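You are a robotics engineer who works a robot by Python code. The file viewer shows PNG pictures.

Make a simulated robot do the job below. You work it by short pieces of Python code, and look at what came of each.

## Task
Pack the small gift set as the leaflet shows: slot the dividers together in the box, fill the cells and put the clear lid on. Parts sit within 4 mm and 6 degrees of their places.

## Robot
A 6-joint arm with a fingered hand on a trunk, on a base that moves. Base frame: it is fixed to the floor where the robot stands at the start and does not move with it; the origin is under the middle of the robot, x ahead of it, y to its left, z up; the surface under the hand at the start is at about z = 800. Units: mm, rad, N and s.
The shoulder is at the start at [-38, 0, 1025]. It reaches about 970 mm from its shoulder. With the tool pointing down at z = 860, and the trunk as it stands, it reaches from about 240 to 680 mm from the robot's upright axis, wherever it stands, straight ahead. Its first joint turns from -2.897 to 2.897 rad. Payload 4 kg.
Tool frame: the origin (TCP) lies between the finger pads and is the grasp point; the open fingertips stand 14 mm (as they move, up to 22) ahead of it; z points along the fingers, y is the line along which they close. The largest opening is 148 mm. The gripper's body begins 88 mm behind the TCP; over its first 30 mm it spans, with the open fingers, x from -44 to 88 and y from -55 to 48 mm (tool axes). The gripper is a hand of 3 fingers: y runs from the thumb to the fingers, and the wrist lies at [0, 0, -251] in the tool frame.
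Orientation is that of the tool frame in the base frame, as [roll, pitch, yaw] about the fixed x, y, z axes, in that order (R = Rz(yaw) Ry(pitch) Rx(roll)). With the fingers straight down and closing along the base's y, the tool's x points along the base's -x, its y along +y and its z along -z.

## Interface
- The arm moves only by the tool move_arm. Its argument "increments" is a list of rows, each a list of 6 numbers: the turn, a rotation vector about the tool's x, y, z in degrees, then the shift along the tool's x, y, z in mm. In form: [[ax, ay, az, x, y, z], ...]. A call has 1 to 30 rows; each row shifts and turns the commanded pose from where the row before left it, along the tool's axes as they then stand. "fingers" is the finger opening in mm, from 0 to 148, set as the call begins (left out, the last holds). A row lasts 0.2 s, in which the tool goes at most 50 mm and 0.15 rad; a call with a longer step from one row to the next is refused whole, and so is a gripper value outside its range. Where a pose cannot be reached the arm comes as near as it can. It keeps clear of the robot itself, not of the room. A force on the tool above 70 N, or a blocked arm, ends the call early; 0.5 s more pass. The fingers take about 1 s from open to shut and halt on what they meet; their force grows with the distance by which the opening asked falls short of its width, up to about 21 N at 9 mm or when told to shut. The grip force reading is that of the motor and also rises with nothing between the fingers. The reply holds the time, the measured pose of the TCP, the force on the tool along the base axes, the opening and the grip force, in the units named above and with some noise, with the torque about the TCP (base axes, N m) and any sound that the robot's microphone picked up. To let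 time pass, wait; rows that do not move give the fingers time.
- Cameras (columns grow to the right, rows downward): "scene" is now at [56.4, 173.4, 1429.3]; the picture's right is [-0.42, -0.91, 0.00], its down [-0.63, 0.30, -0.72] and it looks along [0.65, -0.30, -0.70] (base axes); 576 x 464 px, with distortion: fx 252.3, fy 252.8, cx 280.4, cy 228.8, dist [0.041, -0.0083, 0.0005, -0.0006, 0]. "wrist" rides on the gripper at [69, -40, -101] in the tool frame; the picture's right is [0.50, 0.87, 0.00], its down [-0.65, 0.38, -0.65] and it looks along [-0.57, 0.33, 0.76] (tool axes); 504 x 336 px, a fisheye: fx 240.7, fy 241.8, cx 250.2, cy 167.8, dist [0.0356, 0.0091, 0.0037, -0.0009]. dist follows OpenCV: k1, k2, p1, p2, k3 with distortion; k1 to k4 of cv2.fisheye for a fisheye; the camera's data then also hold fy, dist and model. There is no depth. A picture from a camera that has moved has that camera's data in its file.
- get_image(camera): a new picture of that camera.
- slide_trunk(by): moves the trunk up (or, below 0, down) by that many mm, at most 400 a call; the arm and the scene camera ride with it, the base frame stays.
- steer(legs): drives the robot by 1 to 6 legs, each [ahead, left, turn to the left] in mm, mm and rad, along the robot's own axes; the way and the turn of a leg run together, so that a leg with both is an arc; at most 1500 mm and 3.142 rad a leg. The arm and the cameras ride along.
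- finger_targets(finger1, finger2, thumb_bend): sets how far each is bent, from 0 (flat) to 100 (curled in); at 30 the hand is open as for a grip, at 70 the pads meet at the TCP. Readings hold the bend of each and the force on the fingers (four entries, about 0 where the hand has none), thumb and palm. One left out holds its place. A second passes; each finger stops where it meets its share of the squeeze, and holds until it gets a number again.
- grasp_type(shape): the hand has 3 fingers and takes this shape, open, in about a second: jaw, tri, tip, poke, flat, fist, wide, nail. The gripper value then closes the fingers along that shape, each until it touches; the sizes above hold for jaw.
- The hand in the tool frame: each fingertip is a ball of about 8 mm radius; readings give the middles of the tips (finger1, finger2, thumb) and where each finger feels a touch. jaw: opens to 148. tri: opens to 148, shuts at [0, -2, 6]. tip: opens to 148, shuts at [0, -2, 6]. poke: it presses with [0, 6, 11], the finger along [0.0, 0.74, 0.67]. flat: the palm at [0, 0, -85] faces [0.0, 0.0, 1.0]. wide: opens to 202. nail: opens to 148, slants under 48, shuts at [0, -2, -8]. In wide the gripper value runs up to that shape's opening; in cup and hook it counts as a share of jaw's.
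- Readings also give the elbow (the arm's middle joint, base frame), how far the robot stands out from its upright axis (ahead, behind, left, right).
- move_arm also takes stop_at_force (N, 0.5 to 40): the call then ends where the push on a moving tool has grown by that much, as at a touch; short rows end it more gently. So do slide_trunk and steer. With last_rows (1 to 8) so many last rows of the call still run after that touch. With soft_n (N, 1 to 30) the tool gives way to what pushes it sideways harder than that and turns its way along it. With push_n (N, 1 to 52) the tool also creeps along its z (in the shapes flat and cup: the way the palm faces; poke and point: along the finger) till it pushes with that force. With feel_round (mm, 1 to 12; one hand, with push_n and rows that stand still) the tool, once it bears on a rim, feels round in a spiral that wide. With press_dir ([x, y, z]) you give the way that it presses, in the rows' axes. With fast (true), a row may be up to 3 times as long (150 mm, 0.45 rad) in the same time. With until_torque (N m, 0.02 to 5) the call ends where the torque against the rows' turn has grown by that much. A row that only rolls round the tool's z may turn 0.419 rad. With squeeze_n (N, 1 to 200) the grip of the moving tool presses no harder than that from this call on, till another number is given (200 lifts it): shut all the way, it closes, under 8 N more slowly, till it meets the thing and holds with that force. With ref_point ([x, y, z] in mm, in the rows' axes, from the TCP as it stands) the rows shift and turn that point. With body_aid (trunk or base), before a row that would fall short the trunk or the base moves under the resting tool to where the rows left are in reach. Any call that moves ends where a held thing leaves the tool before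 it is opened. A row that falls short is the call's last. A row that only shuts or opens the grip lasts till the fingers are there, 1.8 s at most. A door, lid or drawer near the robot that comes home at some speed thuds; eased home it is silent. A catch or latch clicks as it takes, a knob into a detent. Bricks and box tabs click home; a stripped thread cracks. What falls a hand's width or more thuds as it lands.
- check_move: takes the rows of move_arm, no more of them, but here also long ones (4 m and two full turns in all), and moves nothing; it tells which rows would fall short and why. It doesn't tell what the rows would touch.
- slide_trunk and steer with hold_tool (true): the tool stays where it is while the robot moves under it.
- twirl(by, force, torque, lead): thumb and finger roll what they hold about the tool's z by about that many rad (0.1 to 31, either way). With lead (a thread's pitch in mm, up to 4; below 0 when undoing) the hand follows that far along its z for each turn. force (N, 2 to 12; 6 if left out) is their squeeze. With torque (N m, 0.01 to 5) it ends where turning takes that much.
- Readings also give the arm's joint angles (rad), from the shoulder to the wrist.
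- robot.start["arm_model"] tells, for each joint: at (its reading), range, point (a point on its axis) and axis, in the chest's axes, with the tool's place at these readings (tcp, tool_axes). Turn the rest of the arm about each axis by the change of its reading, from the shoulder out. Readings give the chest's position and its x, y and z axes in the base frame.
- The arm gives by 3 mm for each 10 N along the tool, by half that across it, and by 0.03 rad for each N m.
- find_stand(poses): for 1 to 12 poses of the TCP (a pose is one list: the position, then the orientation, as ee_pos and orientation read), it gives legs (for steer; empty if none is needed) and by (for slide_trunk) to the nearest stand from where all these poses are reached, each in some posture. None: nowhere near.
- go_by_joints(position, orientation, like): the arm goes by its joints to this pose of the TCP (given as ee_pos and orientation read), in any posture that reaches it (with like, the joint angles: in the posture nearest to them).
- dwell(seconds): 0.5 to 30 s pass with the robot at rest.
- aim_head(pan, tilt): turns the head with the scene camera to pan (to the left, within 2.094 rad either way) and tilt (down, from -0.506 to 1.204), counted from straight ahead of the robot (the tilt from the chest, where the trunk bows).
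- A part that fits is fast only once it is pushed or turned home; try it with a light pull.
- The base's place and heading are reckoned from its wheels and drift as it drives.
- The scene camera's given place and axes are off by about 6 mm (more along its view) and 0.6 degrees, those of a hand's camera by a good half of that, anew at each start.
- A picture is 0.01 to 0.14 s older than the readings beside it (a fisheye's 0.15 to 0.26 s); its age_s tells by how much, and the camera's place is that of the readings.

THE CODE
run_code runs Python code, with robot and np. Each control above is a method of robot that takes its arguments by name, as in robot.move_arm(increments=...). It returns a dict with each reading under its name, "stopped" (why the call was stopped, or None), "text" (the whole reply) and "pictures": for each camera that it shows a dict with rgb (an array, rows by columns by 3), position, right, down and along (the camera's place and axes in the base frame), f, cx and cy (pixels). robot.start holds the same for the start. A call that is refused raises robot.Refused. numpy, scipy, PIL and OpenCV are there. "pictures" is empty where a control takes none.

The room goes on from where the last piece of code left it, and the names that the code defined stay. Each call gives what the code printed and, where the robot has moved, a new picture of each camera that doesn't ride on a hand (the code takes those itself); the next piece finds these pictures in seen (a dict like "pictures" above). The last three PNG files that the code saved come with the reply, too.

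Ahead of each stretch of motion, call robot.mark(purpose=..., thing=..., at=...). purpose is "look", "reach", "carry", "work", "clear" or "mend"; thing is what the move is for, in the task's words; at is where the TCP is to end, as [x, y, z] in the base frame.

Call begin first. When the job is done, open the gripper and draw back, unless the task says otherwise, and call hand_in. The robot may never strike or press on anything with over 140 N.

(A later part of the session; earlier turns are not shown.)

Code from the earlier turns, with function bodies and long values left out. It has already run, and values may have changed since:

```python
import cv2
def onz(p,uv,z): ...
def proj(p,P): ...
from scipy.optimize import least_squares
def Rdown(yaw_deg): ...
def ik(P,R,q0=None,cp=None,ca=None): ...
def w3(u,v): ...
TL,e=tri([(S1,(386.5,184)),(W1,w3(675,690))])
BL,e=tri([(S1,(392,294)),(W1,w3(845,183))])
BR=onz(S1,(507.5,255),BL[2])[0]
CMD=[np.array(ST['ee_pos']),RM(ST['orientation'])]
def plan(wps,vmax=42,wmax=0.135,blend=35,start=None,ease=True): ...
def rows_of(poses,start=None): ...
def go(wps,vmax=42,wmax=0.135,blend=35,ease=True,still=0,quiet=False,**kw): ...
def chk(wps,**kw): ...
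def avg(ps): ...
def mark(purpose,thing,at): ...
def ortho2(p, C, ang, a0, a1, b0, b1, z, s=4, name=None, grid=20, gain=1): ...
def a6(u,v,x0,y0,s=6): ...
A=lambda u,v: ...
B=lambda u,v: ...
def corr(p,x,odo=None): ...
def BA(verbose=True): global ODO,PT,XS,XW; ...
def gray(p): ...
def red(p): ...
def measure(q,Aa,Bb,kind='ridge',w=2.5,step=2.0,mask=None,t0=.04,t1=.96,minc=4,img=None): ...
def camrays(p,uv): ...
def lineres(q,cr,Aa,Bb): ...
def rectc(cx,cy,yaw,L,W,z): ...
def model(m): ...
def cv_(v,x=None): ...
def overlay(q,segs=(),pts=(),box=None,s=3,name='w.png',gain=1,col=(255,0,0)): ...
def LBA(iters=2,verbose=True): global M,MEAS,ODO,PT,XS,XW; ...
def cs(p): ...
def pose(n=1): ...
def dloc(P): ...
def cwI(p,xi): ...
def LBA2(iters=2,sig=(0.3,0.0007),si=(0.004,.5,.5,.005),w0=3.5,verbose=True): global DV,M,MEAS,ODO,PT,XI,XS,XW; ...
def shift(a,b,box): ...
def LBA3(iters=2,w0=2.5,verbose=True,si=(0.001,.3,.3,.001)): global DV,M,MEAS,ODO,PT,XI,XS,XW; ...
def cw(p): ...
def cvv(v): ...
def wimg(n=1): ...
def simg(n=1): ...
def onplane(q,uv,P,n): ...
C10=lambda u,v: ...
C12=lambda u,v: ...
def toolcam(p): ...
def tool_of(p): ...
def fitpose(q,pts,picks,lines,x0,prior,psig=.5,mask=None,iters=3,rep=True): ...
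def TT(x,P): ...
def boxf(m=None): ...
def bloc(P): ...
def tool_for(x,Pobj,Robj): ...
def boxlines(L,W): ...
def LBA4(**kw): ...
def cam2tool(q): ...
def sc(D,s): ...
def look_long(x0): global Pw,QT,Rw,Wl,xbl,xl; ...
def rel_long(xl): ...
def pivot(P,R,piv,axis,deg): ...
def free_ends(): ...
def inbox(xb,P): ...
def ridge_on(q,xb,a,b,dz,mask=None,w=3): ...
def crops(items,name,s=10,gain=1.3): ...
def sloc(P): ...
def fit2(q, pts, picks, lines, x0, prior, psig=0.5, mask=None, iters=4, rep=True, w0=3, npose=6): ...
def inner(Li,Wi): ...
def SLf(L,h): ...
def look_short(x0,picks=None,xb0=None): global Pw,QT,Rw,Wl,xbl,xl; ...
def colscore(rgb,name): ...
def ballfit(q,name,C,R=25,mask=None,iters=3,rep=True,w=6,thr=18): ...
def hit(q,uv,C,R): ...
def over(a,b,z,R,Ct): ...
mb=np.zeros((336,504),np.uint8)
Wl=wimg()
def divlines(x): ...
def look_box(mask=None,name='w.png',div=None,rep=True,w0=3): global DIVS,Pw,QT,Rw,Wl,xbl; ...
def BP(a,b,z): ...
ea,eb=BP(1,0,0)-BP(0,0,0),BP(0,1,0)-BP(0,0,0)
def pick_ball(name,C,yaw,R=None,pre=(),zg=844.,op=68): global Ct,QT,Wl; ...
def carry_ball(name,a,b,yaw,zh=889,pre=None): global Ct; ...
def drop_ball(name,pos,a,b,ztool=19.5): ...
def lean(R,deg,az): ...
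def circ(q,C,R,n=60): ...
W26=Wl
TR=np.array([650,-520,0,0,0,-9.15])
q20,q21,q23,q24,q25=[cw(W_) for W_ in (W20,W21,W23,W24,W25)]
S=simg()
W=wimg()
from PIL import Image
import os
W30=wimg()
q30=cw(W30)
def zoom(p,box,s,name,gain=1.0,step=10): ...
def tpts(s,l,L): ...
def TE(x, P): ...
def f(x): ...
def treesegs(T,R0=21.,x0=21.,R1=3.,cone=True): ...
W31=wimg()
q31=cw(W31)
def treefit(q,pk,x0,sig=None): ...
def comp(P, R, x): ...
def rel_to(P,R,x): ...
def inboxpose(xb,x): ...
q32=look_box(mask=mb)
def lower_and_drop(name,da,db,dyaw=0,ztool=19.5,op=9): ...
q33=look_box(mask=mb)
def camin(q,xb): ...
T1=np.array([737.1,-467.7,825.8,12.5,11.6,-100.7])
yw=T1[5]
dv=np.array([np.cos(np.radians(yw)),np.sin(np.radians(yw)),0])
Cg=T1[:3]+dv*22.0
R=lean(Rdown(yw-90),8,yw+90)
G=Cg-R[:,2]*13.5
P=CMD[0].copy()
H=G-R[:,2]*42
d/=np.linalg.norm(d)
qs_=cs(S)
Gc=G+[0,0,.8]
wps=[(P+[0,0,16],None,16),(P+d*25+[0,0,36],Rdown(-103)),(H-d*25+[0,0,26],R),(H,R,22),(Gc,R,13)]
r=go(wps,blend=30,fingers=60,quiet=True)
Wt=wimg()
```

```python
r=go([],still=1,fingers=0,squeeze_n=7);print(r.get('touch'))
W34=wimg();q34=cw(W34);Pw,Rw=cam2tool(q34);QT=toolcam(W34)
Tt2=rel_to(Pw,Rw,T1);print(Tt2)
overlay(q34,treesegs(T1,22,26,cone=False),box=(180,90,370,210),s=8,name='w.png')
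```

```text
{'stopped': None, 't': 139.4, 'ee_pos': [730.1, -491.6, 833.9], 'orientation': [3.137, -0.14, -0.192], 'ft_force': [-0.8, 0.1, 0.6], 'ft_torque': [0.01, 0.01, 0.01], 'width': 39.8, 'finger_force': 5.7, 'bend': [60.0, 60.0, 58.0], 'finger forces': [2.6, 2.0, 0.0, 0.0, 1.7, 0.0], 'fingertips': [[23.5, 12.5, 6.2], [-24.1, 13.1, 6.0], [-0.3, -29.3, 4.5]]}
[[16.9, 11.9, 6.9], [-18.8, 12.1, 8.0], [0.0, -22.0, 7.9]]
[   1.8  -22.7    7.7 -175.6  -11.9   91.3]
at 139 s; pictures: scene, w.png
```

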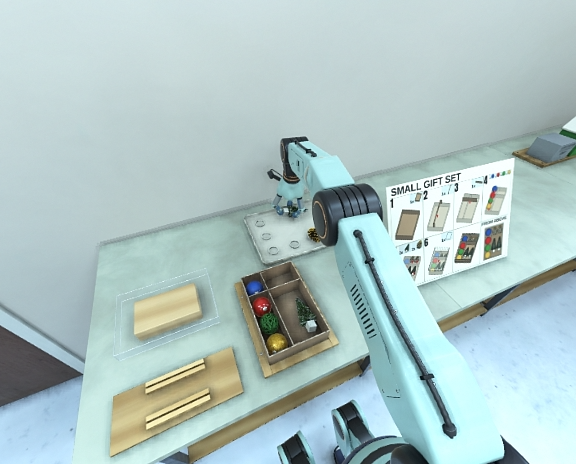

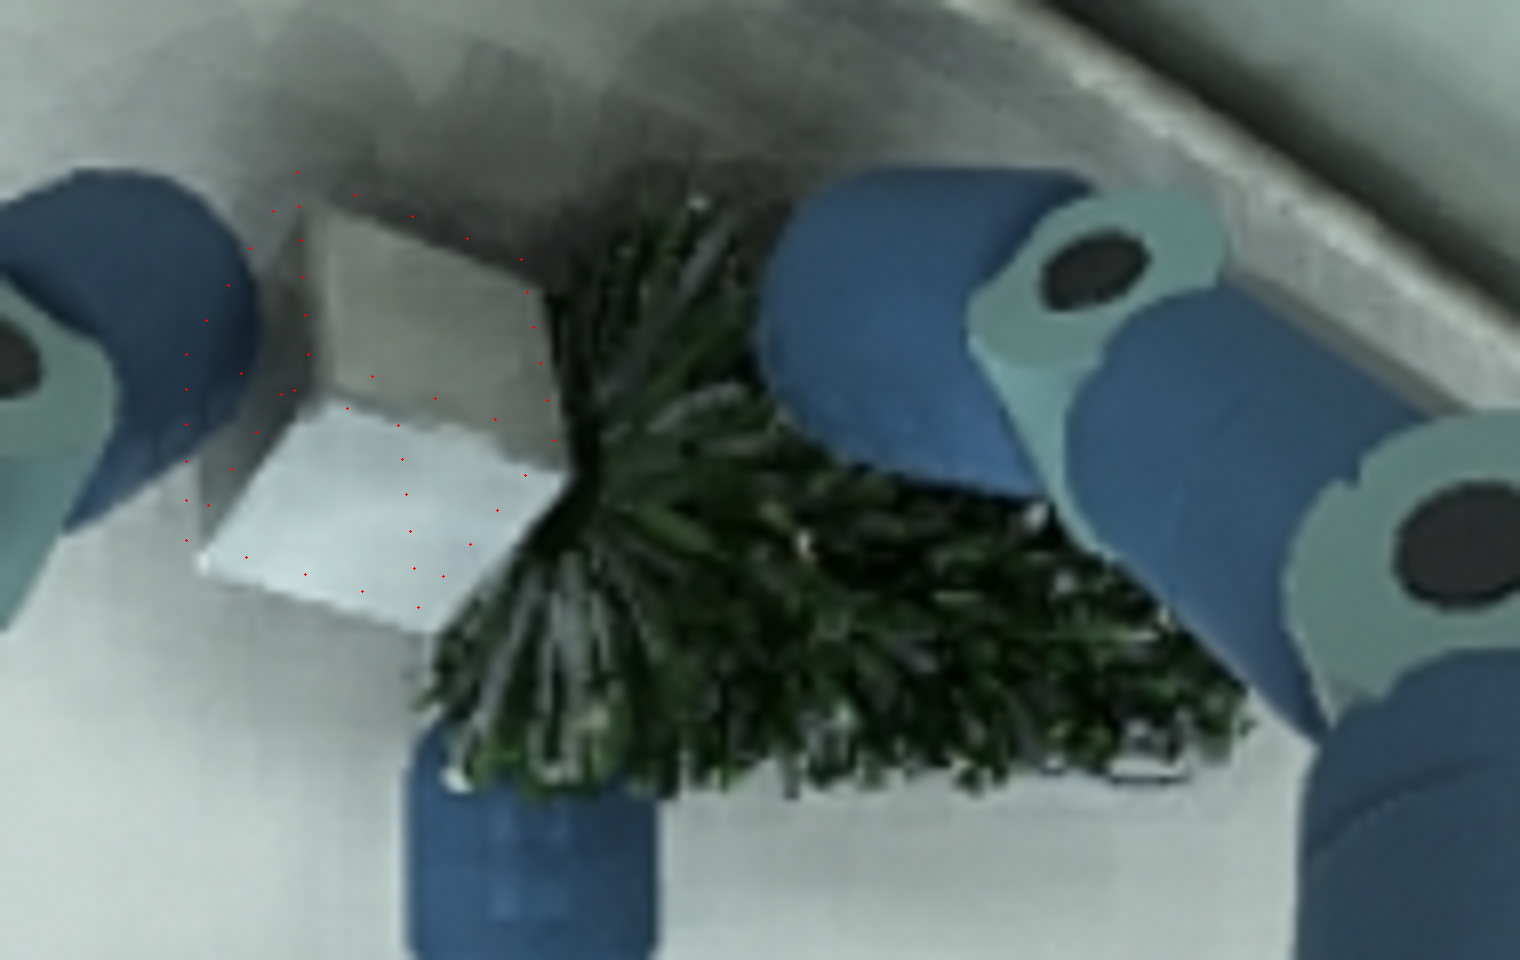

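```python
zz=lambda x,y:((x+.5)/8-.5+180,(y+.5)/8-.5+90)
Tt2=treefit(QT,{'ELb':zz(312,203),'ILb':zz(540,290),'ILt':zz(570,478),'ELt':zz(325,398),'ERt':zz(195,568),'IRt':zz(432,635)},Tt2,[3,3,1,3,1.5,1.5])
Rp=lean(Rdown(-99.15),8,80.85);Ph=over(-80,-5.3,893,Rp,TE(Tt2,(26,0,0)))+ea*25.5
mark('carry','tree',np.r_[Ph[:2],873])
P=CMD[0].copy();d=Ph-P;d[2]=0;d/=np.linalg.norm(d)
wps=[(P-CMD[1][:,2]*22,None,9),(np.r_[P[:2]+22*d[:2],905],None,28),(np.r_[Ph[:2]-15*d[:2],918],Rp),(Ph,Rp,14)]
r=go(wps,blend=30,still=2)
q35=look_box(mask=mb);W35=Wl
overlay(QT,treesegs(Tt2,22,26,cone=False),box=(180,90,370,210),s=8,name='w2.png')
```

```text
fit [   0.6  -20.8    6.9 -173.6  -12.    91.5] res [ 0.5  0.  -0.2 -0.2 -0.3  0.1 -0.1 -0.3  0.7  0.2 -0.2  0. ]
{'stopped': None, 't': 143.9, 'ee_pos': [355.7, -261.1, 892.3], 'orientation': [-3.135, -0.14, 1.409], 'ft_force': [-0.1, -0.5, -0.3], 'ft_torque': [0.0, 0.01, 0.01], 'width': 38.6, 'finger_force': 5.1, 'bend': [60.0, 60.0, 59.0], 'finger forces': [4.9, 4.1, 0.0, 0.0, 3.2, 0.0], 'fingertips': [[21.6, 13.5, 5.5], [-22.5, 13.9, 5.8], [0.0, -26.8, 5.5]]}
pose [416.38, -262.14, 853.49, -0.0, 0.22, -9.23, 19.12, 1.2, 46.36, -0.53] sd [0.07, 0.08, 0.12, 0.14, 0.1, 0.07, 0.43, 0.2, 0.15, 0.19]
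   [(0, 107, -0.0, 0.06), (1, 30, -0.0, 0.08), (2, 71, -0.0, 0.13), (3, 64, -0.0, 0.12), (4, 35, -0.01, 0.12), (5, 40, -0.0, 0.09), (8, 42, -0.1, 0.09), (9, 36, 0.2, 0.11)]
tool in box [-59.4  -8.2  38.4] cmd in box [-58.7  -8.8  39.3] dividers [19.1  1.2 46.4 -0.5]
at 144 s; pictures: scene, w.png, w2.png
```

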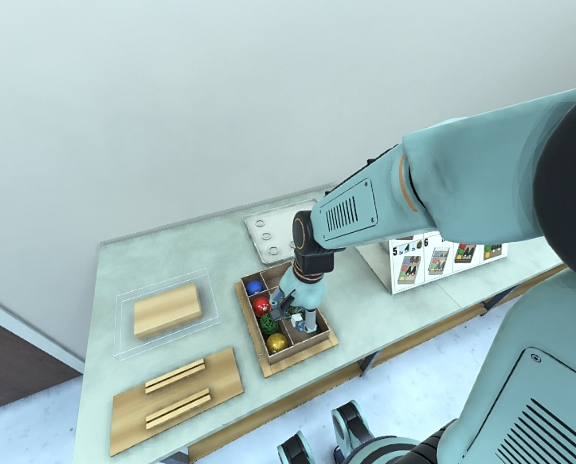

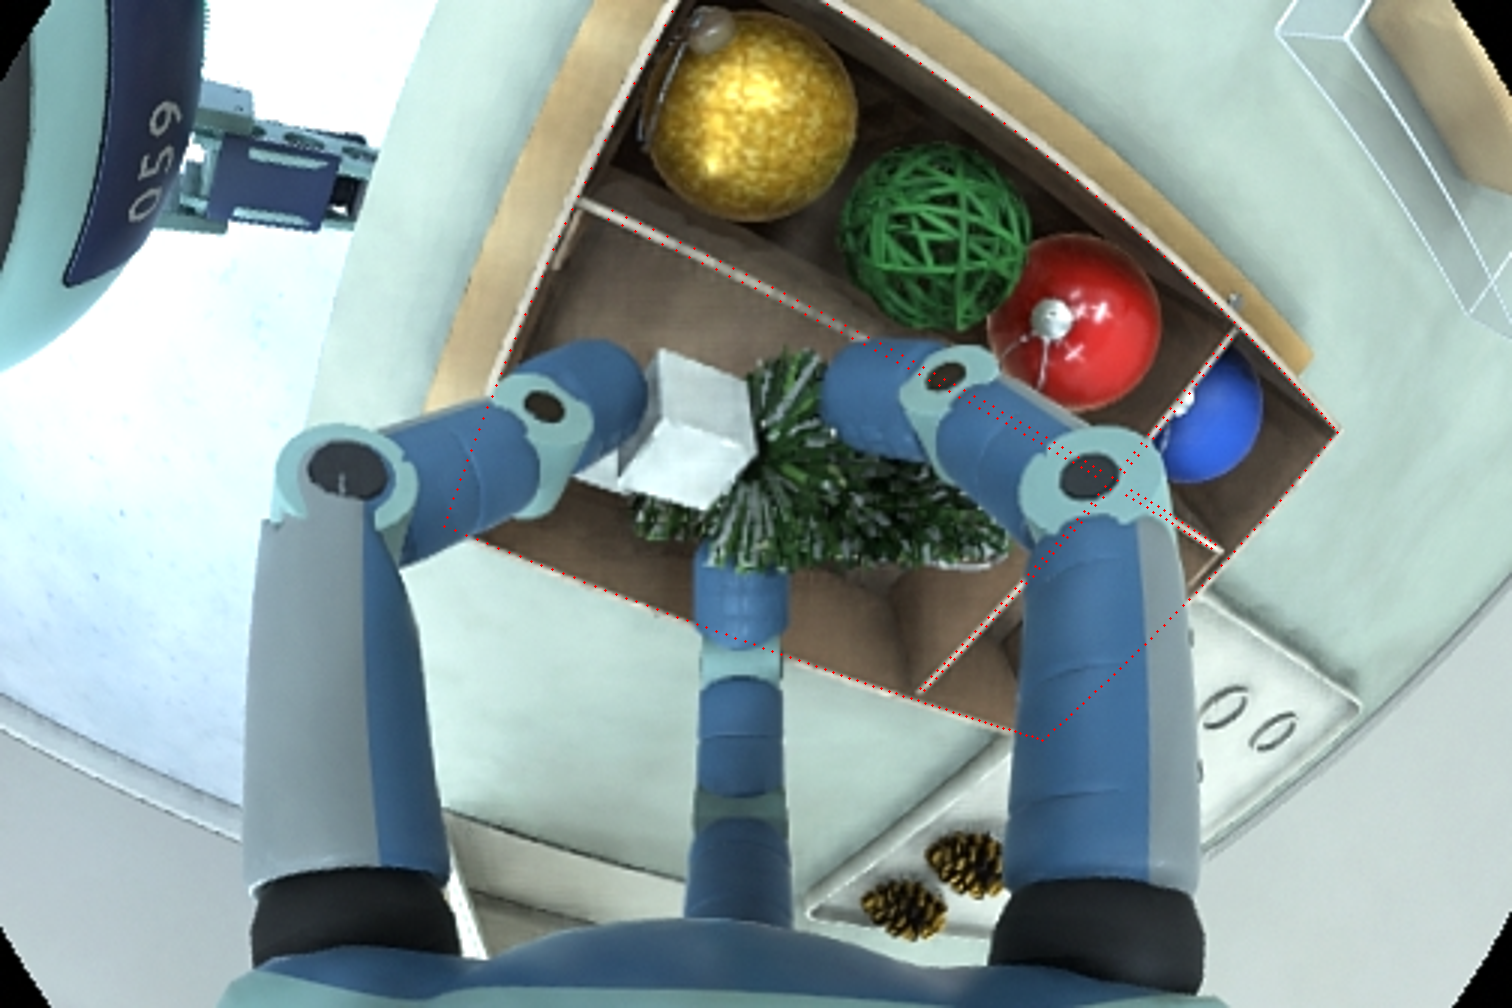

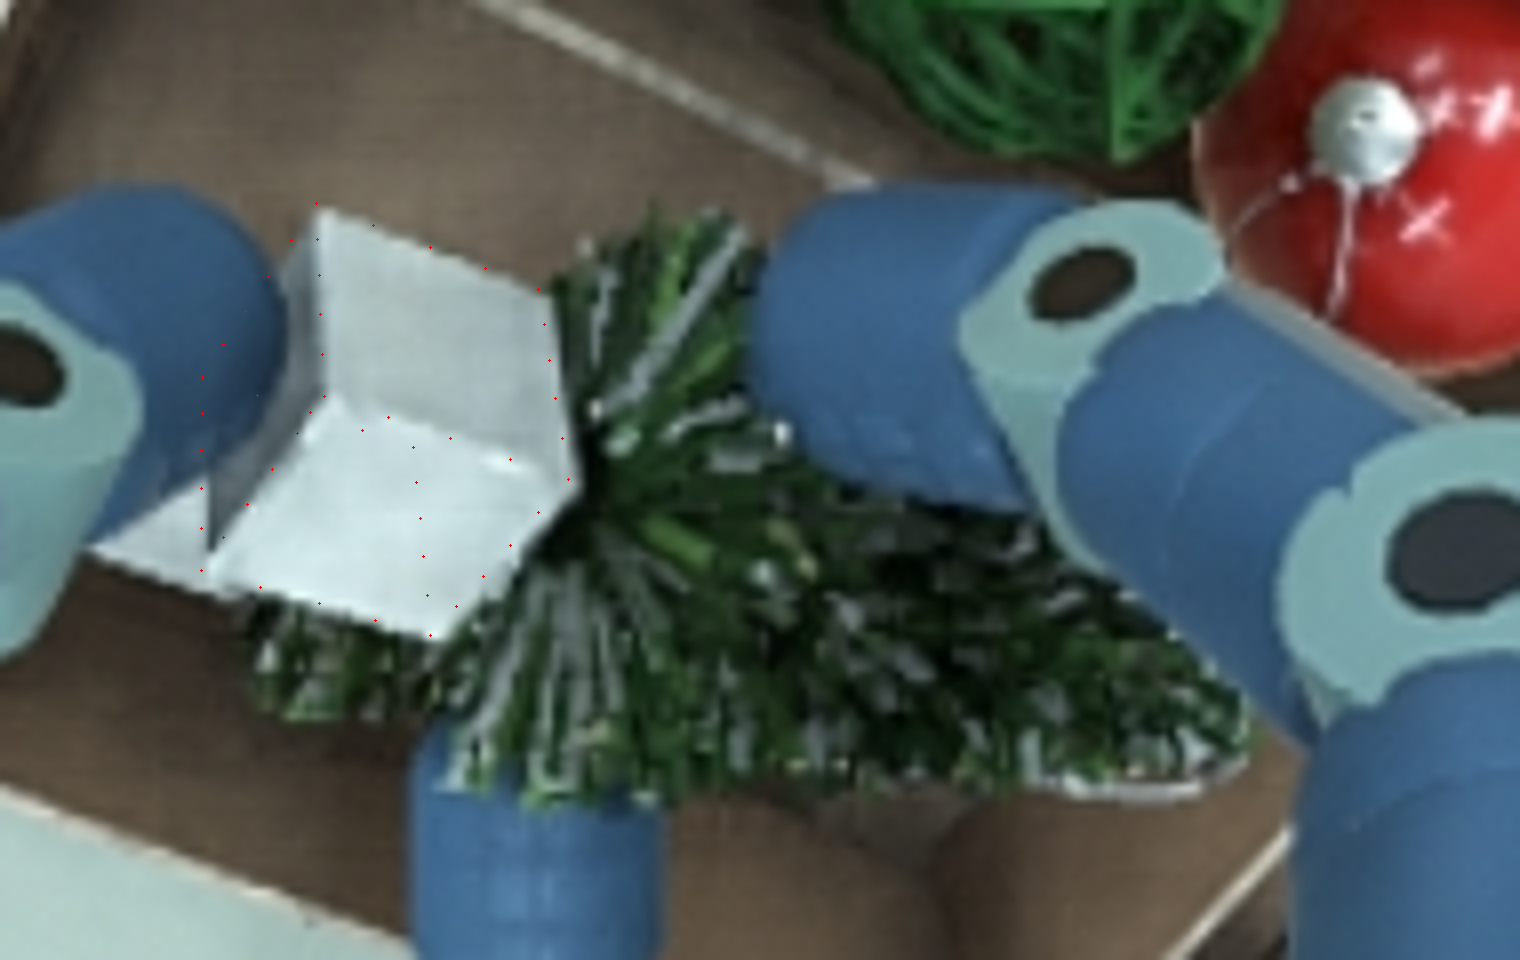

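```python
Tt2=treefit(QT,{'ELb':zz(318,206),'ILb':zz(549,297),'ILt':zz(582,487),'ELt':zz(330,398),'ERt':zz(208,570),'IRt':zz(440,640)},Tt2,[3,3,1,3,1.5,1.5])
Tb=inboxpose(xbl,comp(Pw,Rw,Tt2));print('tree in box',Tb,TE(Tb,[(26,0,0),(105,0,0)]))
ring=TE(Tb,(26,0,0))
r=lower_and_drop('tree',-79.3-Tb[0],-5.8-ring[1],dyaw=-Tb[5]*.7,ztool=16)
if not r['stopped'] and np.linalg.norm(r['ft_force'])<1.6:
    mark('clear','tree',CMD[0])
    r=go([],still=4,fingers=round(r['width']+11))
q36=look_box(mask=mb);W36=Wl
z36=zoom(Wl,(180,60,370,220),8,'w2.png',gain=1.1)
```

```text
fit [   0.9  -20.2    6.6 -173.6  -11.2   91.4] res [ 0.9  0.1 -0.  -0.4 -0.7 -0.4  0.2  0.1  0.   0.4 -0.2  0.1]
tree in box [-79.7  -6.4  32.   14.6  11.4   0.2] [[-54.2  -6.3  26.9]
 [ 23.3  -6.1  11.3]]
None [357.8, -261.6, 869.8] [0.3, 0.3, -0.5] [4.9, 4.1, 0.0, 0.1, 3.2, 0.1]
{'stopped': None, 't': 147.1, 'ee_pos': [357.8, -261.6, 870.1], 'orientation': [-3.137, -0.14, 1.409], 'ft_force': [0.0, 0.2, 0.8], 'ft_torque': [0.01, 0.03, 0.02], 'width': 50.2, 'finger_force': 0.1, 'bend': [57.0, 57.0, 56.0], 'finger forces': [0.0, 0.0, 0.0, 0.1, 0.0, 0.0], 'fingertips': [[28.2, 17.2, 5.6], [-28.0, 16.1, 5.9], [-0.1, -32.6, 6.0]]}
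pose [417.17, -262.25, 853.72, -0.02, 0.13, -9.22, 19.21, 0.98, 46.39, -0.55] sd [0.06, 0.08, 0.1, 0.13, 0.08, 0.06, 0.13, 0.07, 0.16, 0.19]
   [(0, 114, -0.0, 0.07), (1, 40, -0.0, 0.2), (2, 78, -0.0, 0.11), (3, 62, 0.0, 0.12), (4, 22, 0.0, 0.12), (5, 23, -0.0, 0.06), (6, 6, 0.06, 0.1), (7, 7, 0.06, 0.16), (8, 35, -0.2, 0.07), (9, 29, 0.19, 0.08)]
tool in box [-59.1  -7.3  15.6] cmd in box [-59.   -8.3  16.8] dividers [19.2  1.  46.4 -0.6]
at 147 s; pictures: scene, w.png, w2.png
```

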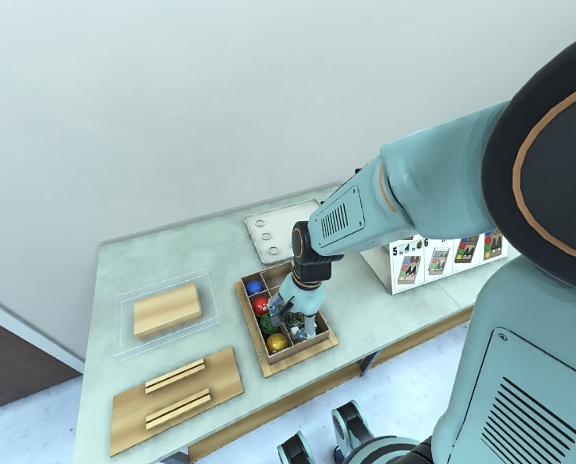

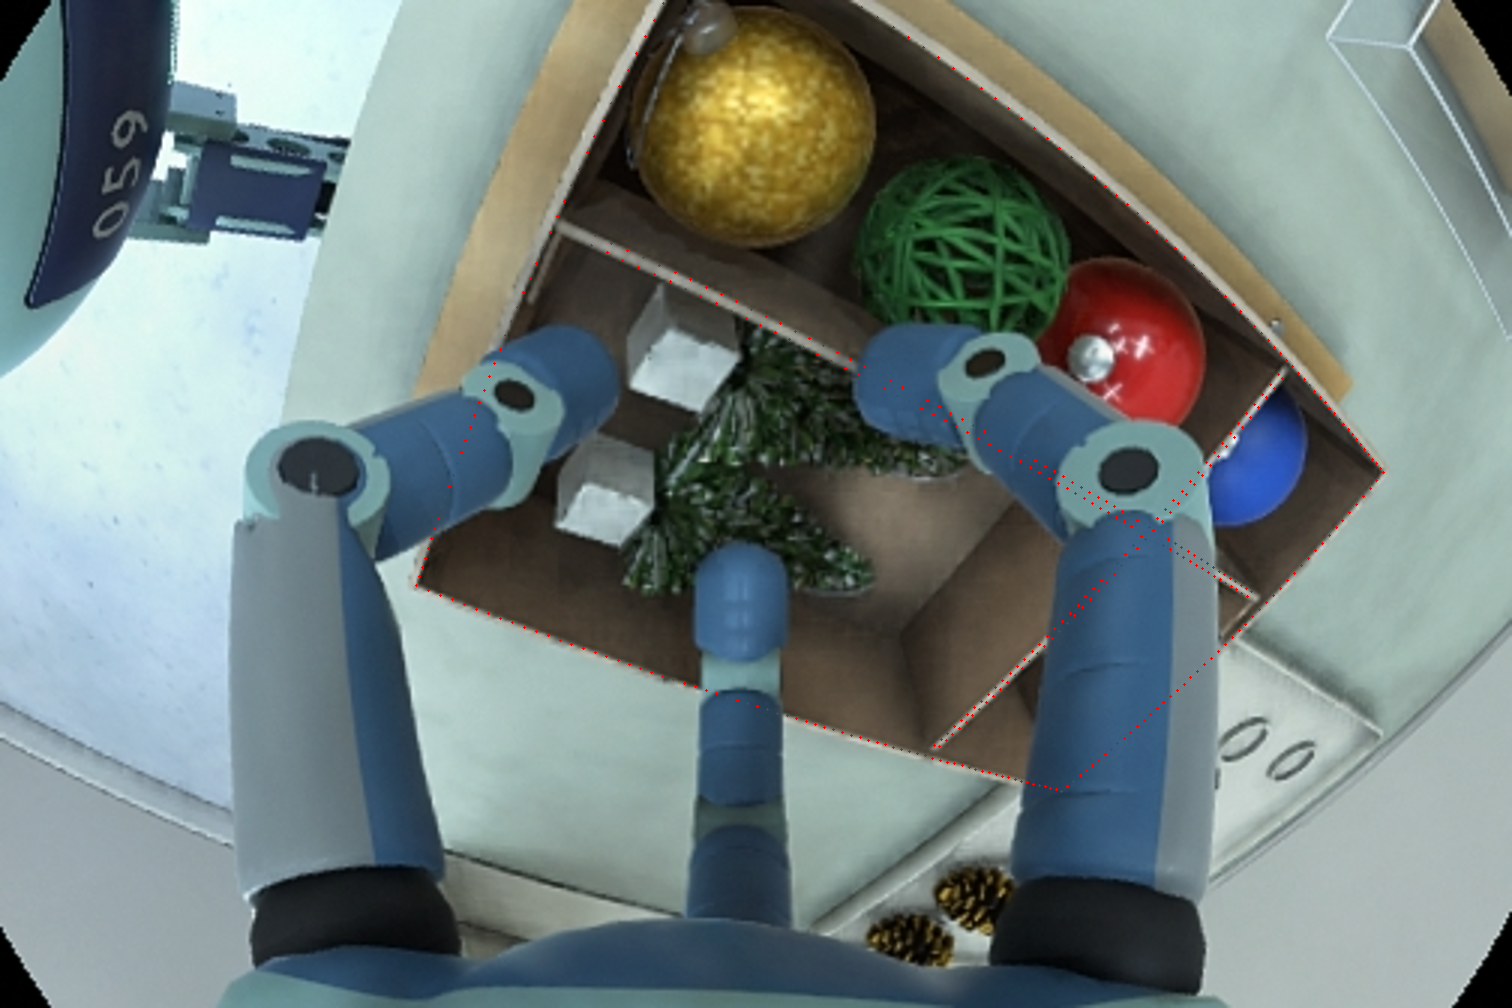

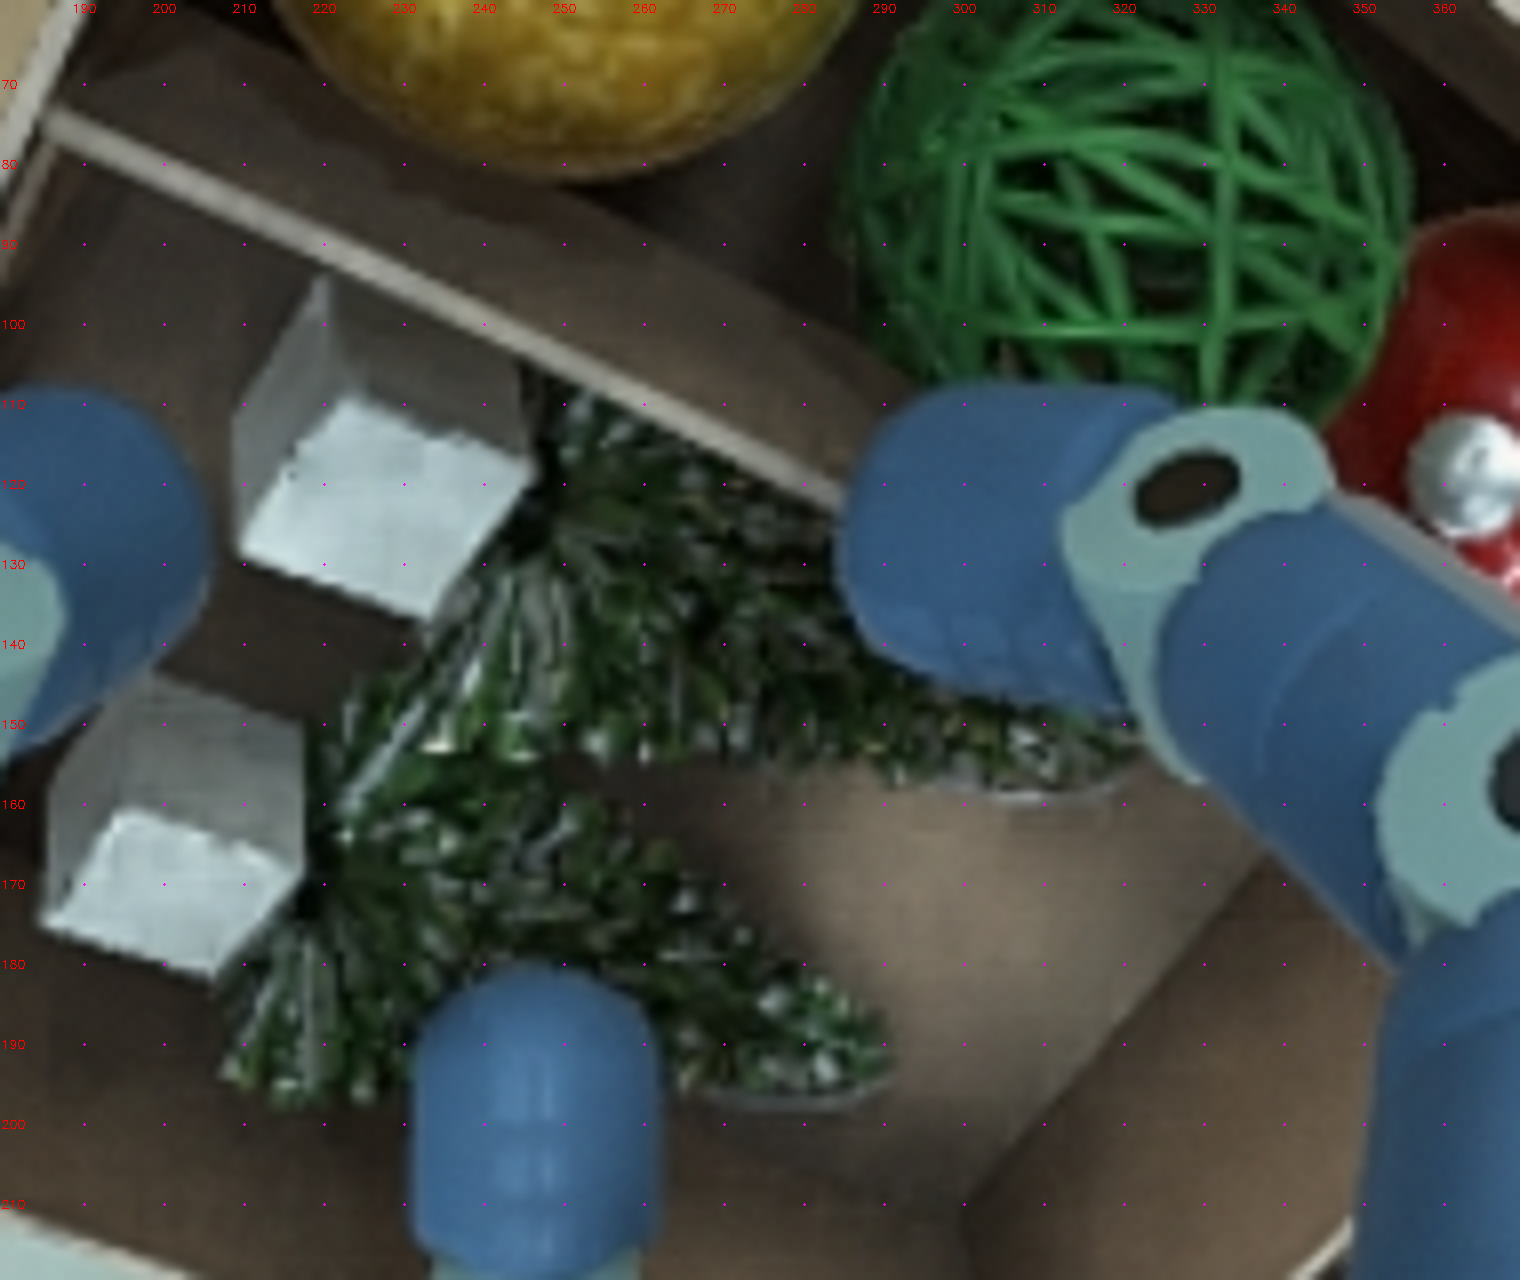

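```python
qb36=camin(q36,xbl)
TB=treefit(qb36,{'ELb':z36(323,275),'ELt':z36(342,396),'ERt':z36(238,553),'IRt':z36(428,622),'ILt':z36(537,465),'ERb':z36(230,425),'ILb':z36(520,362)},[-80,-6,-27,13,11.5,0],[5,5,3,10,.7,5]);print(TE(TB,[(26,0,0),(52,0,0),(105,0,0)]))
TA=treefit(qb36,{'ELt':z36(120,808),'ERt':z36(38,925),'IRt':z36(213,978),'ILt':z36(307,866),'ILb':z36(302,726),'tip':z36(885,1075)},[-81,-47,-27,13,11.5,0],[5,5,3,10,.7,5]);print(TE(TA,[(26,0,0),(52,0,0),(105,0,0)]))
overlay(qb36,treesegs(TA,22,26)+treesegs(TB,22,26),box=(170,60,370,220),s=7,name='w.png',gain=1.3)
ims=[]
for W_,b_ in ((W30,(215,145,335,235)),(W31,(205,195,335,285)),(W34,(180,235,300,325))):
    zoom(W_,b_,6,'tmp.png',gain=1.2);ims.append(np.array(Image.open('tmp.png'))[:,:720])
zoom(W35,(270,250,390,336),6,'tmp.png',gain=1.2);im4=np.zeros((540,720,3),np.uint8);t_=np.array(Image.open('tmp.png'));im4[:t_.shape[0]]=t_
Image.fromarray(np.vstack([np.hstack(ims[:2]),np.hstack([ims[2],im4])])).save('w2.png');os.remove('tmp.png')
```

```text
fit [-81.   -4.5 -27.9  10.4  11.6  -0.1] res [ 0.8 -0.6 -0.  -0.6  0.2  0.5 -0.3  0.2 -0.2  0.6  0.6  0.5 -1.5 -1.9]
[[-55.5  -4.6 -33.2]
 [-30.1  -4.6 -38.4]
 [ 21.9  -4.8 -49.1]]
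fit [-81.6 -46.5 -27.5  11.   12.   -4.4] res [ 1.1 -0.2  0.4 -0.2 -0.5 -0.  -0.4  0.4 -0.6  0.   0.4  0.1]
[[-56.2 -48.5 -33. ]
 [-30.9 -50.4 -38.4]
 [ 20.8 -54.4 -49.4]]
at 147 s; pictures: w.png, w2.png
```

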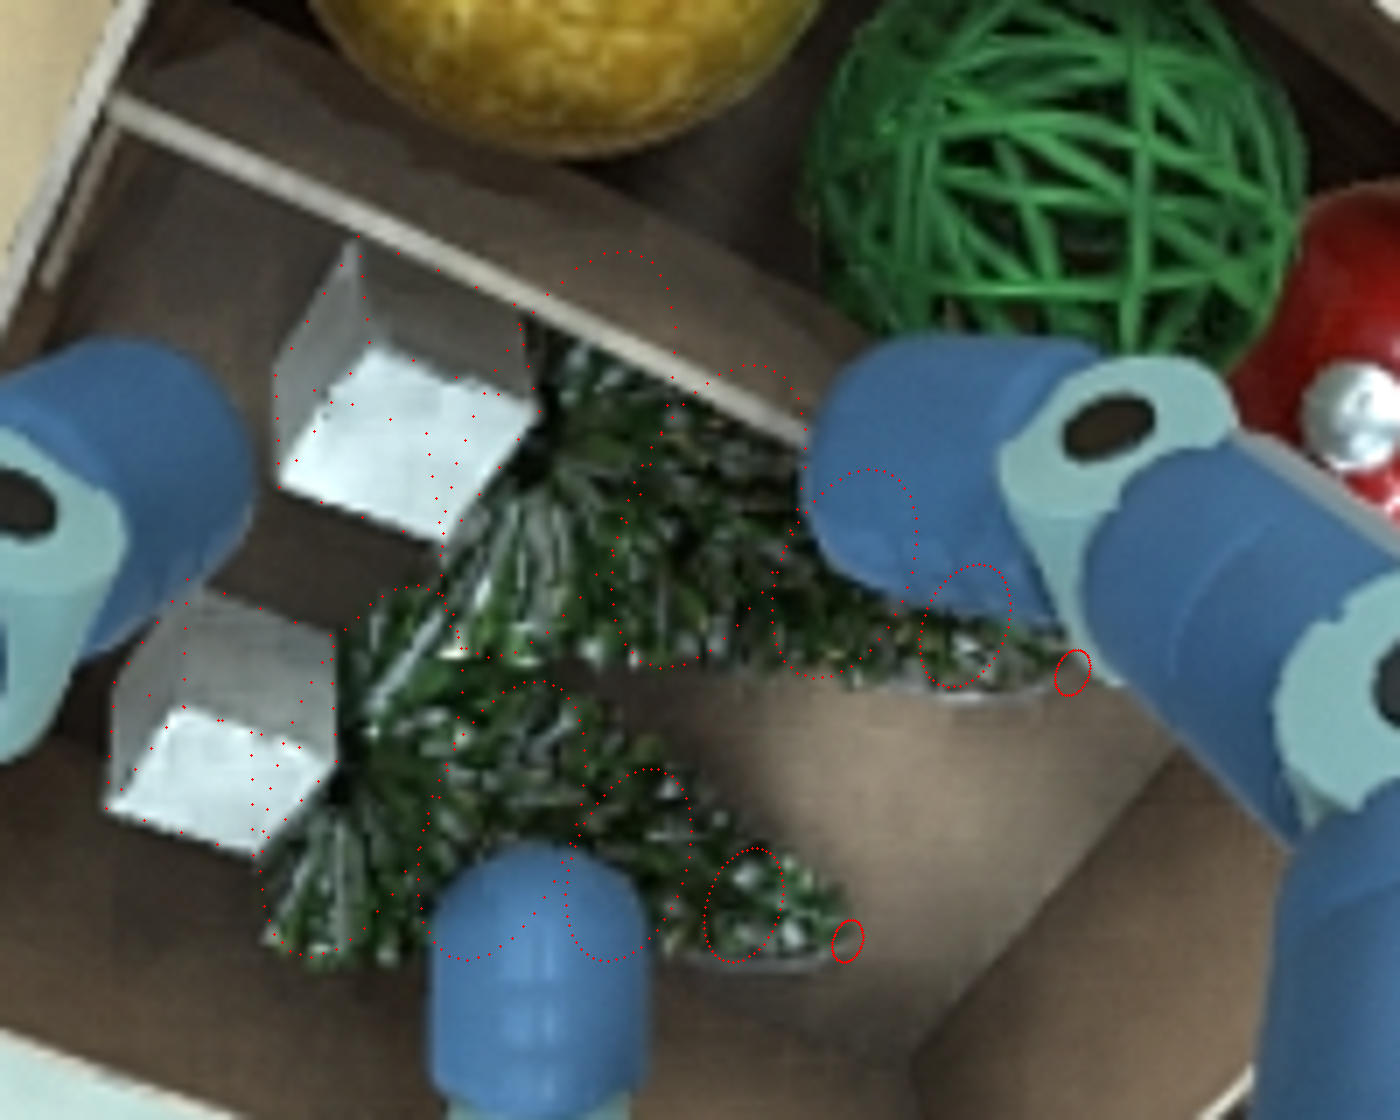

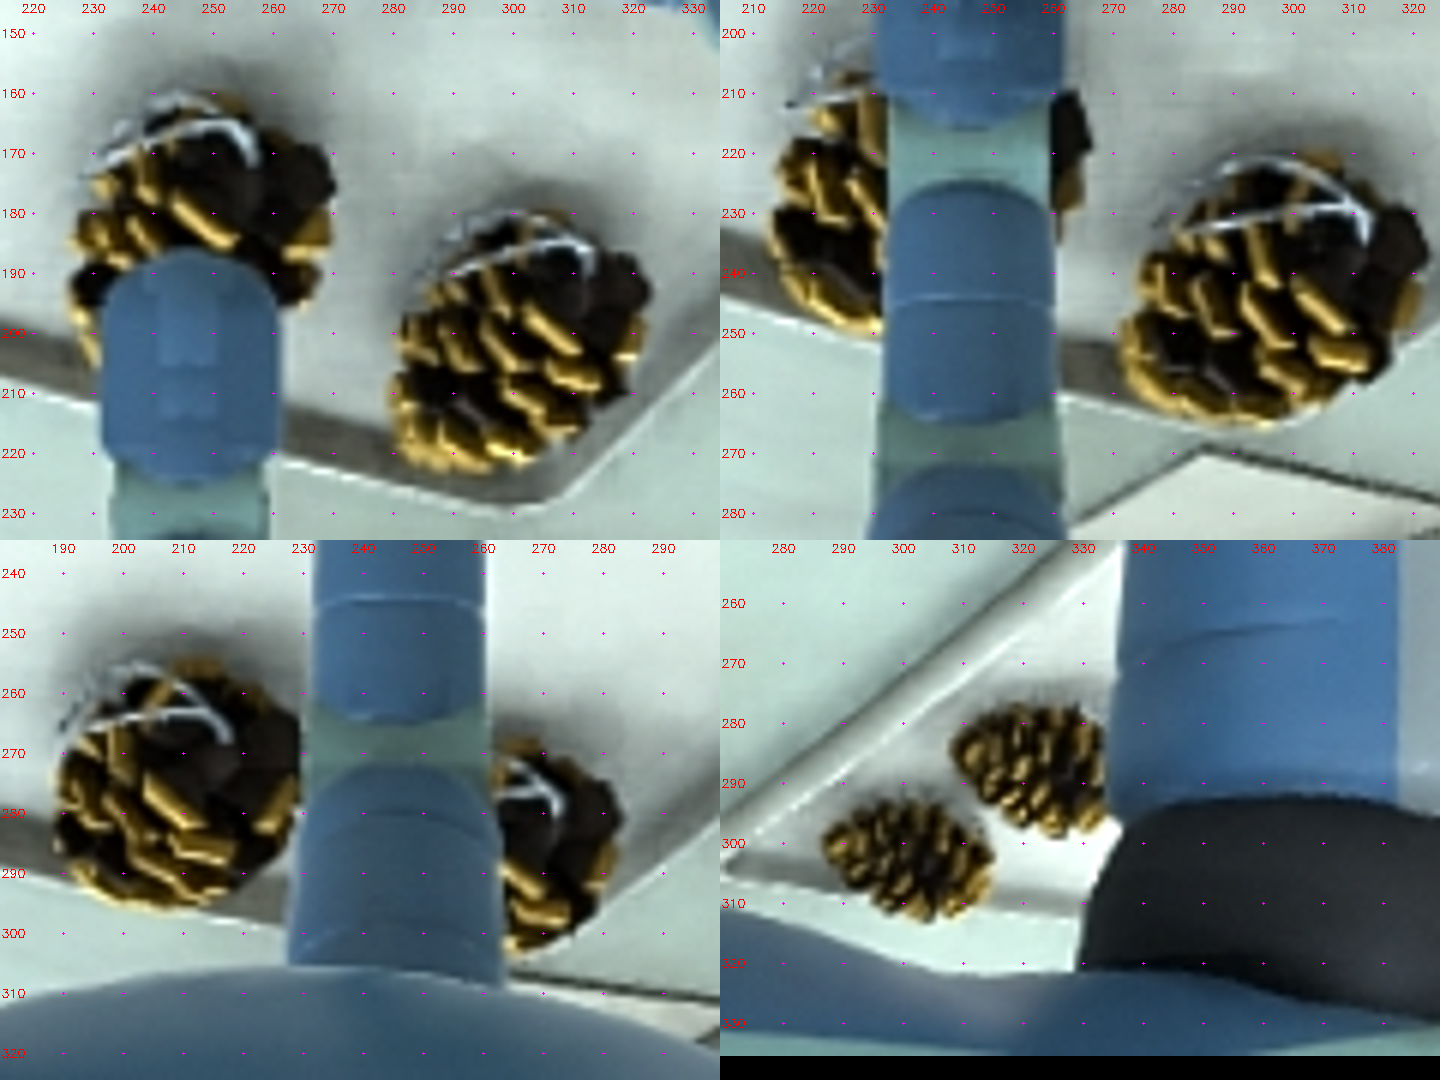

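```python
from scipy import ndimage as ndi
XS_=np.array([0,4,11,20,30,40,49,55.]);tt_=np.linspace(0,2*np.pi,36,endpoint=False)
def conepts(rad,L=55):
    return np.concatenate([np.c_[np.full(36,x*L/55-L/2),r*np.cos(tt_),r*np.sin(tt_)] for x,r in zip(XS_,rad)])
RAD=np.array([7,13,17,18.5,17.5,14,9,4.])
def conemask(q,T,pad=5):
    im=q['rgb'].astype(float);R_,G_,B_=im[...,0],im[...,1],im[...,2]
    uv=proj(q,TE(T,conepts(RAD+pad,55+2*pad)));hull=cv2.convexHull(uv.astype(np.float32)).astype(np.int32)
    reg=np.zeros(R_.shape,np.uint8);cv2.fillConvexPoly(reg,hull,1);reg=reg>0
    bg=np.percentile(im.mean(2)[reg],90)
    m=((B_<bg*.42)&(R_>B_-6))|(R_-B_>35)
    occ=((B_-R_>22)|((G_-R_>22)&(B_-R_>12)))
    occ=ndi.binary_dilation(ndi.binary_opening(occ,iterations=2),iterations=3);occ[-2:]=True;occ[:2]=True
    m=m&reg&~occ;lab,n=ndi.label(ndi.binary_closing(m,iterations=1))
    if n==0: return None
    m=lab==(np.argmax(np.bincount(lab.ravel())[1:])+1)
    pts=np.argwhere(m)[:,::-1].astype(float);out=[]
    oc2=ndi.binary_dilation(occ|~reg,iterations=2)
    for a in np.radians(np.arange(0,360,15)):
        nn=np.array([np.cos(a),np.sin(a)]);i=np.argmax(pts@nn);u=pts[i].astype(int)
        if not oc2[u[1],u[0]]:
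            mp=proj(q,TE(T,conepts(RAD)));j=np.argmax(mp@nn);mu=np.clip(mp[j].round().astype(int),0,[503,335])
            if not occ[mu[1],mu[0]]: out.append((nn,pts[i]@nn+.5,pts[i]))
    return out
K1=np.r_[TT(TR,(-70,12,817)),0,0,-182.];K2=np.r_[TT(TR,(-70,-47,817)),0,0,-182.]
VW=[q30,q31,q34,q33,q32,q35,q25,cw(W26),cw(W)]
LC=55
for it in range(3):
    obs=[(k,v,conemask(v,T)) for k,T in enumerate((K1,K2)) for v in VW];obs=[o for o in obs if o[2]]
    def f(x):
        res=[];pts=conepts(x[10:18],x[18])
        for k,v,o in obs:
            T=np.r_[x[5*k:5*k+3],0,x[5*k+3:5*k+5]];mp=proj(v,TE(T,pts));sc_=np.linalg.norm(T[:3]-v['position'])/241
            res+=[((mp@nn).max()-h)*min(sc_,1) for nn,h,_ in o]
        return np.r_[res,(x[10:18]-[7,13,17,18.5,17.5,14,9,4.])/3,(x[18]-55)/3,x[3]/8,x[8]/8]
    x0=np.r_[K1[[0,1,2,4,5]],K2[[0,1,2,4,5]],RAD,LC];s=least_squares(f,x0,loss='soft_l1',f_scale=.7);x=s.x
    K1=np.r_[x[:3],0,x[3:5]];K2=np.r_[x[5:8],0,x[8:10]];RAD=x[10:18];LC=x[18]
    print(K1,K2,RAD,LC,np.std(s.fun),[len(o[2]) for o in obs])
print(inbox(TR,K1[:3]),inbox(TR,K2[:3]))
def conesegs(T):
    p=TE(T,conepts(RAD,LC)).reshape(8,36,3);return [(p[i,j],p[i,(j+3)%36]) for i in range(8) for j in range(0,36,3)]
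overlay(q30,conesegs(K1)+conesegs(K2),[p for k,v,o in obs if v is q30 for _,_,p in o],box=(215,145,335,235),s=8,name='w.png')
overlay(q33,conesegs(K1)+conesegs(K2),[p for k,v,o in obs if v is q33 for _,_,p in o],box=(280,250,370,320),s=10,name='w2.png')
print(TL,BL,BR,onz(q30,w3(892,712),797),onz(q30,w3(1035,745),797))
```

```text
[ 582.4 -498.1  817.8    0.     0.3 -193.2] [ 571.6 -557.3  817.3    0.     1.3 -194.3] [ 4.3 13.7 17.1 18.8 18.1 15.   9.7  4.9] 58.61657412640826 0.8185304873748463 [15, 10, 9, 7, 6, 14, 11, 12, 14, 13, 15, 7, 11, 11, 15, 7, 7]
[ 582.4 -498.   818.1    0.     1.6 -195.2] [ 571.1 -556.7  817.5    0.     1.5 -197.5] [ 4.2 14.  17.8 19.4 18.1 15.3 10.6  5.7] 58.82303841630087 0.7380795692644874 [17, 7, 12, 6, 6, 15, 13, 17, 17, 24, 17, 12, 11, 12, 15, 7, 7]
[ 582.  -498.3  818.     0.     0.9 -193. ] [ 570.4 -556.9  817.4    0.    -0.8 -197.2] [ 3.6 13.7 18.  19.4 18.4 14.9  9.6  4.3] 60.640236292414635 0.7369325237781158 [17, 1, 13, 6, 6, 16, 13, 17, 16, 24, 17, 12, 11, 12, 15, 7, 7]
[-70.6  10.6 818. ] [-72.7 -49.1 817.4]
[ 444.5 -589.5 1071.7] [ 300.1 -557.5  811. ] [ 211.5 -970.6  811. ] [[ 483.  -595.9  797. ]] [[ 464.7 -687.5  797. ]]
at 147 s; pictures: w.png, w2.png
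```

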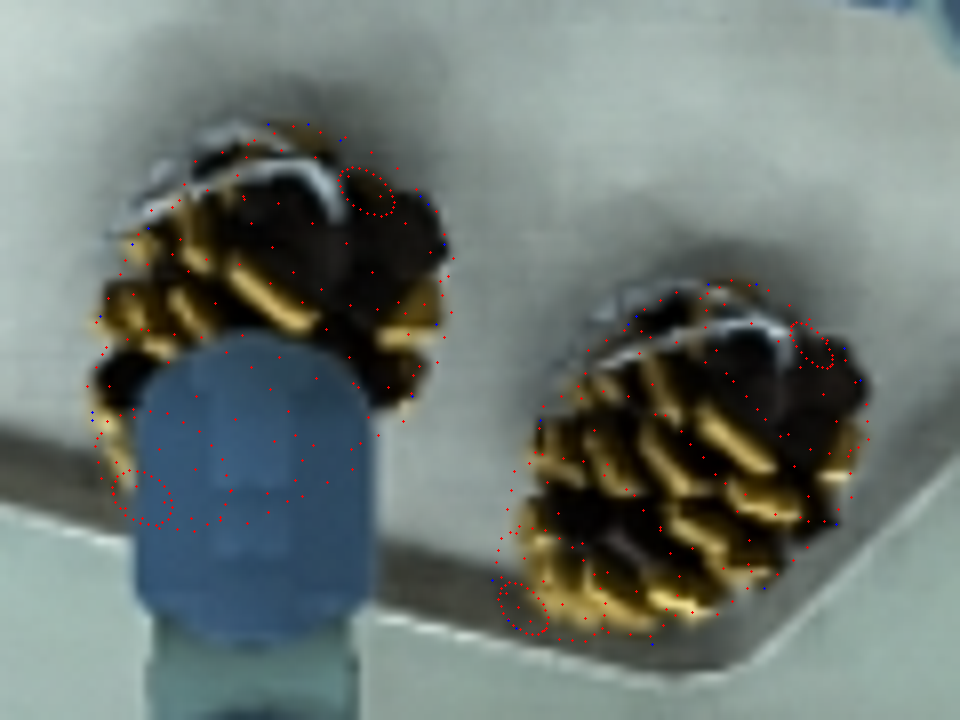

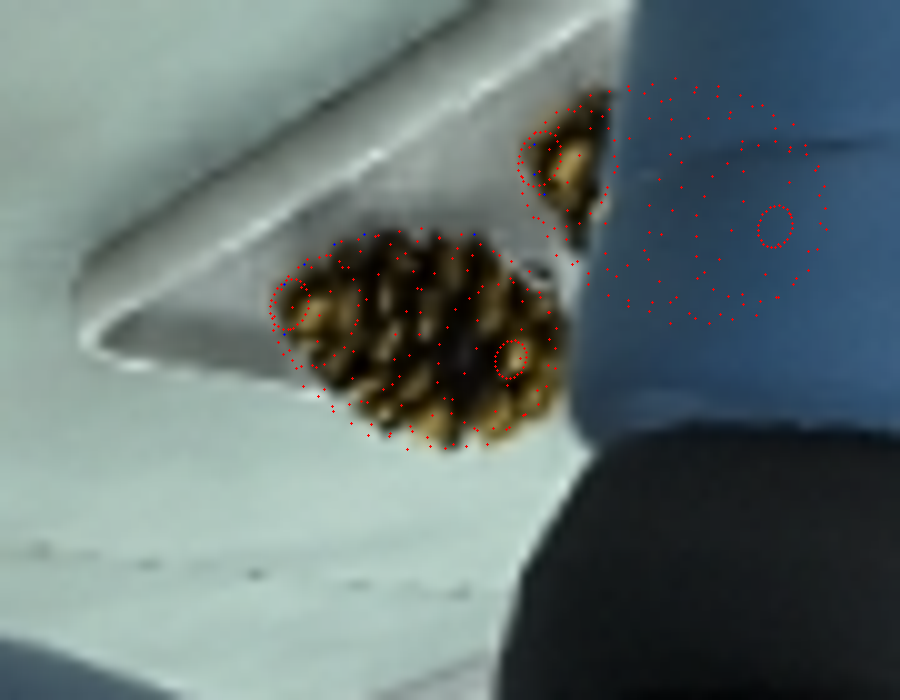

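```python
RAD=np.array([7,13,17,18.5,17.5,14,9,4.]);LC=55
for K_ in (K1,K2):
    for ps_ in (-275,-279,-283): print(ps_,ik(K_[:3]+[7,-1,14],Rdown(ps_),[.3,.7,0,1.2,0,1.,2.8])[0].round(2).tolist())
Rk=Rdown(-279);H=np.r_[K1[:2]+8*ea[:2],874]
P=CMD[0].copy();d=H-P;d[2]=0;d/=np.linalg.norm(d)
wps=[(P+[0,0,18],None,16),(P+d*20+[0,0,40],Rdown(-108)),(np.r_[(P[:2]+H[:2])/2,915],Rdown(-189)),(H-d*15+[0,0,22],Rdown(-268)),(H,Rk,14)]
print(len(plan(wps,wmax=.145)));chk(wps,wmax=.145)
```

```text
-275 [0.3, 0.66, 0.0, 1.33, 0.07, 0.97, 2.78]
-279 [0.3, 0.66, 0.0, 1.33, 0.07, 0.97, 2.85]
-283 [0.3, 0.66, 0.0, 1.33, 0.07, 0.97, 2.92]
-275 [0.4, 0.71, 0.0, 1.24, 0.09, 1.02, 2.67]
-279 [0.4, 0.71, 0.0, 1.24, 0.09, 1.02, 2.74]
-283 [0.4, 0.71, 0.0, 1.24, 0.09, 1.02, 2.81]
26
26 every row is in reach
fingertips at the last pose, as now bent (base frame): [[568.0, -526.0, 868.0], [578.0, -471.0, 868.0], [621.0, -506.0, 868.0]]
at 147 s; pictures: scene
```

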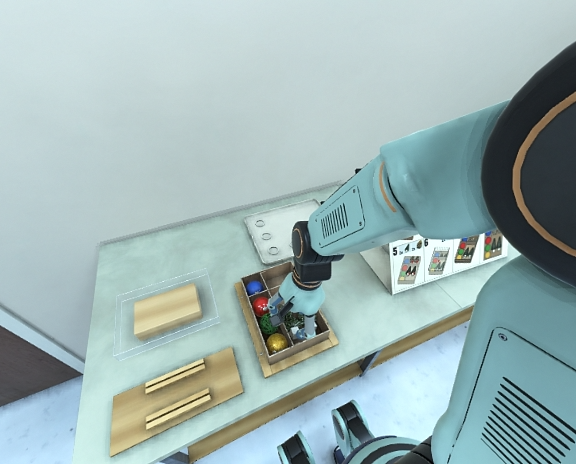

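```python
mark('reach','pine cone',np.r_[H[:2],831])
r=go(wps,wmax=.145,still=2,fingers=53)
W37=wimg();q37=cw(W37);QT=toolcam(W37)
z37=zoom(W37,(150,0,370,190),7,'w.png',gain=1.2)
ortho2(q37,TR[:2],TR[5],-120,-20,-95,60,818,7,'o1.png',10);
```

```text
{'stopped': None, 't': 152.8, 'ee_pos': [589.3, -499.3, 872.4], 'orientation': [3.14, -0.002, -1.734], 'ft_force': [-0.4, -0.5, -0.2], 'ft_torque': [-0.01, 0.0, -0.01], 'width': 53.5, 'finger_force': 0.1, 'bend': [56.0, 55.0, 56.0], 'finger forces': [0.2, 0.0, 0.0, 0.0, 0.0, 0.0], 'fingertips': [[29.7, 17.1, 6.1], [-29.9, 18.1, 6.4], [0.5, -34.1, 6.4]]}
at 153 s; pictures: scene, w.png, o1.png
```

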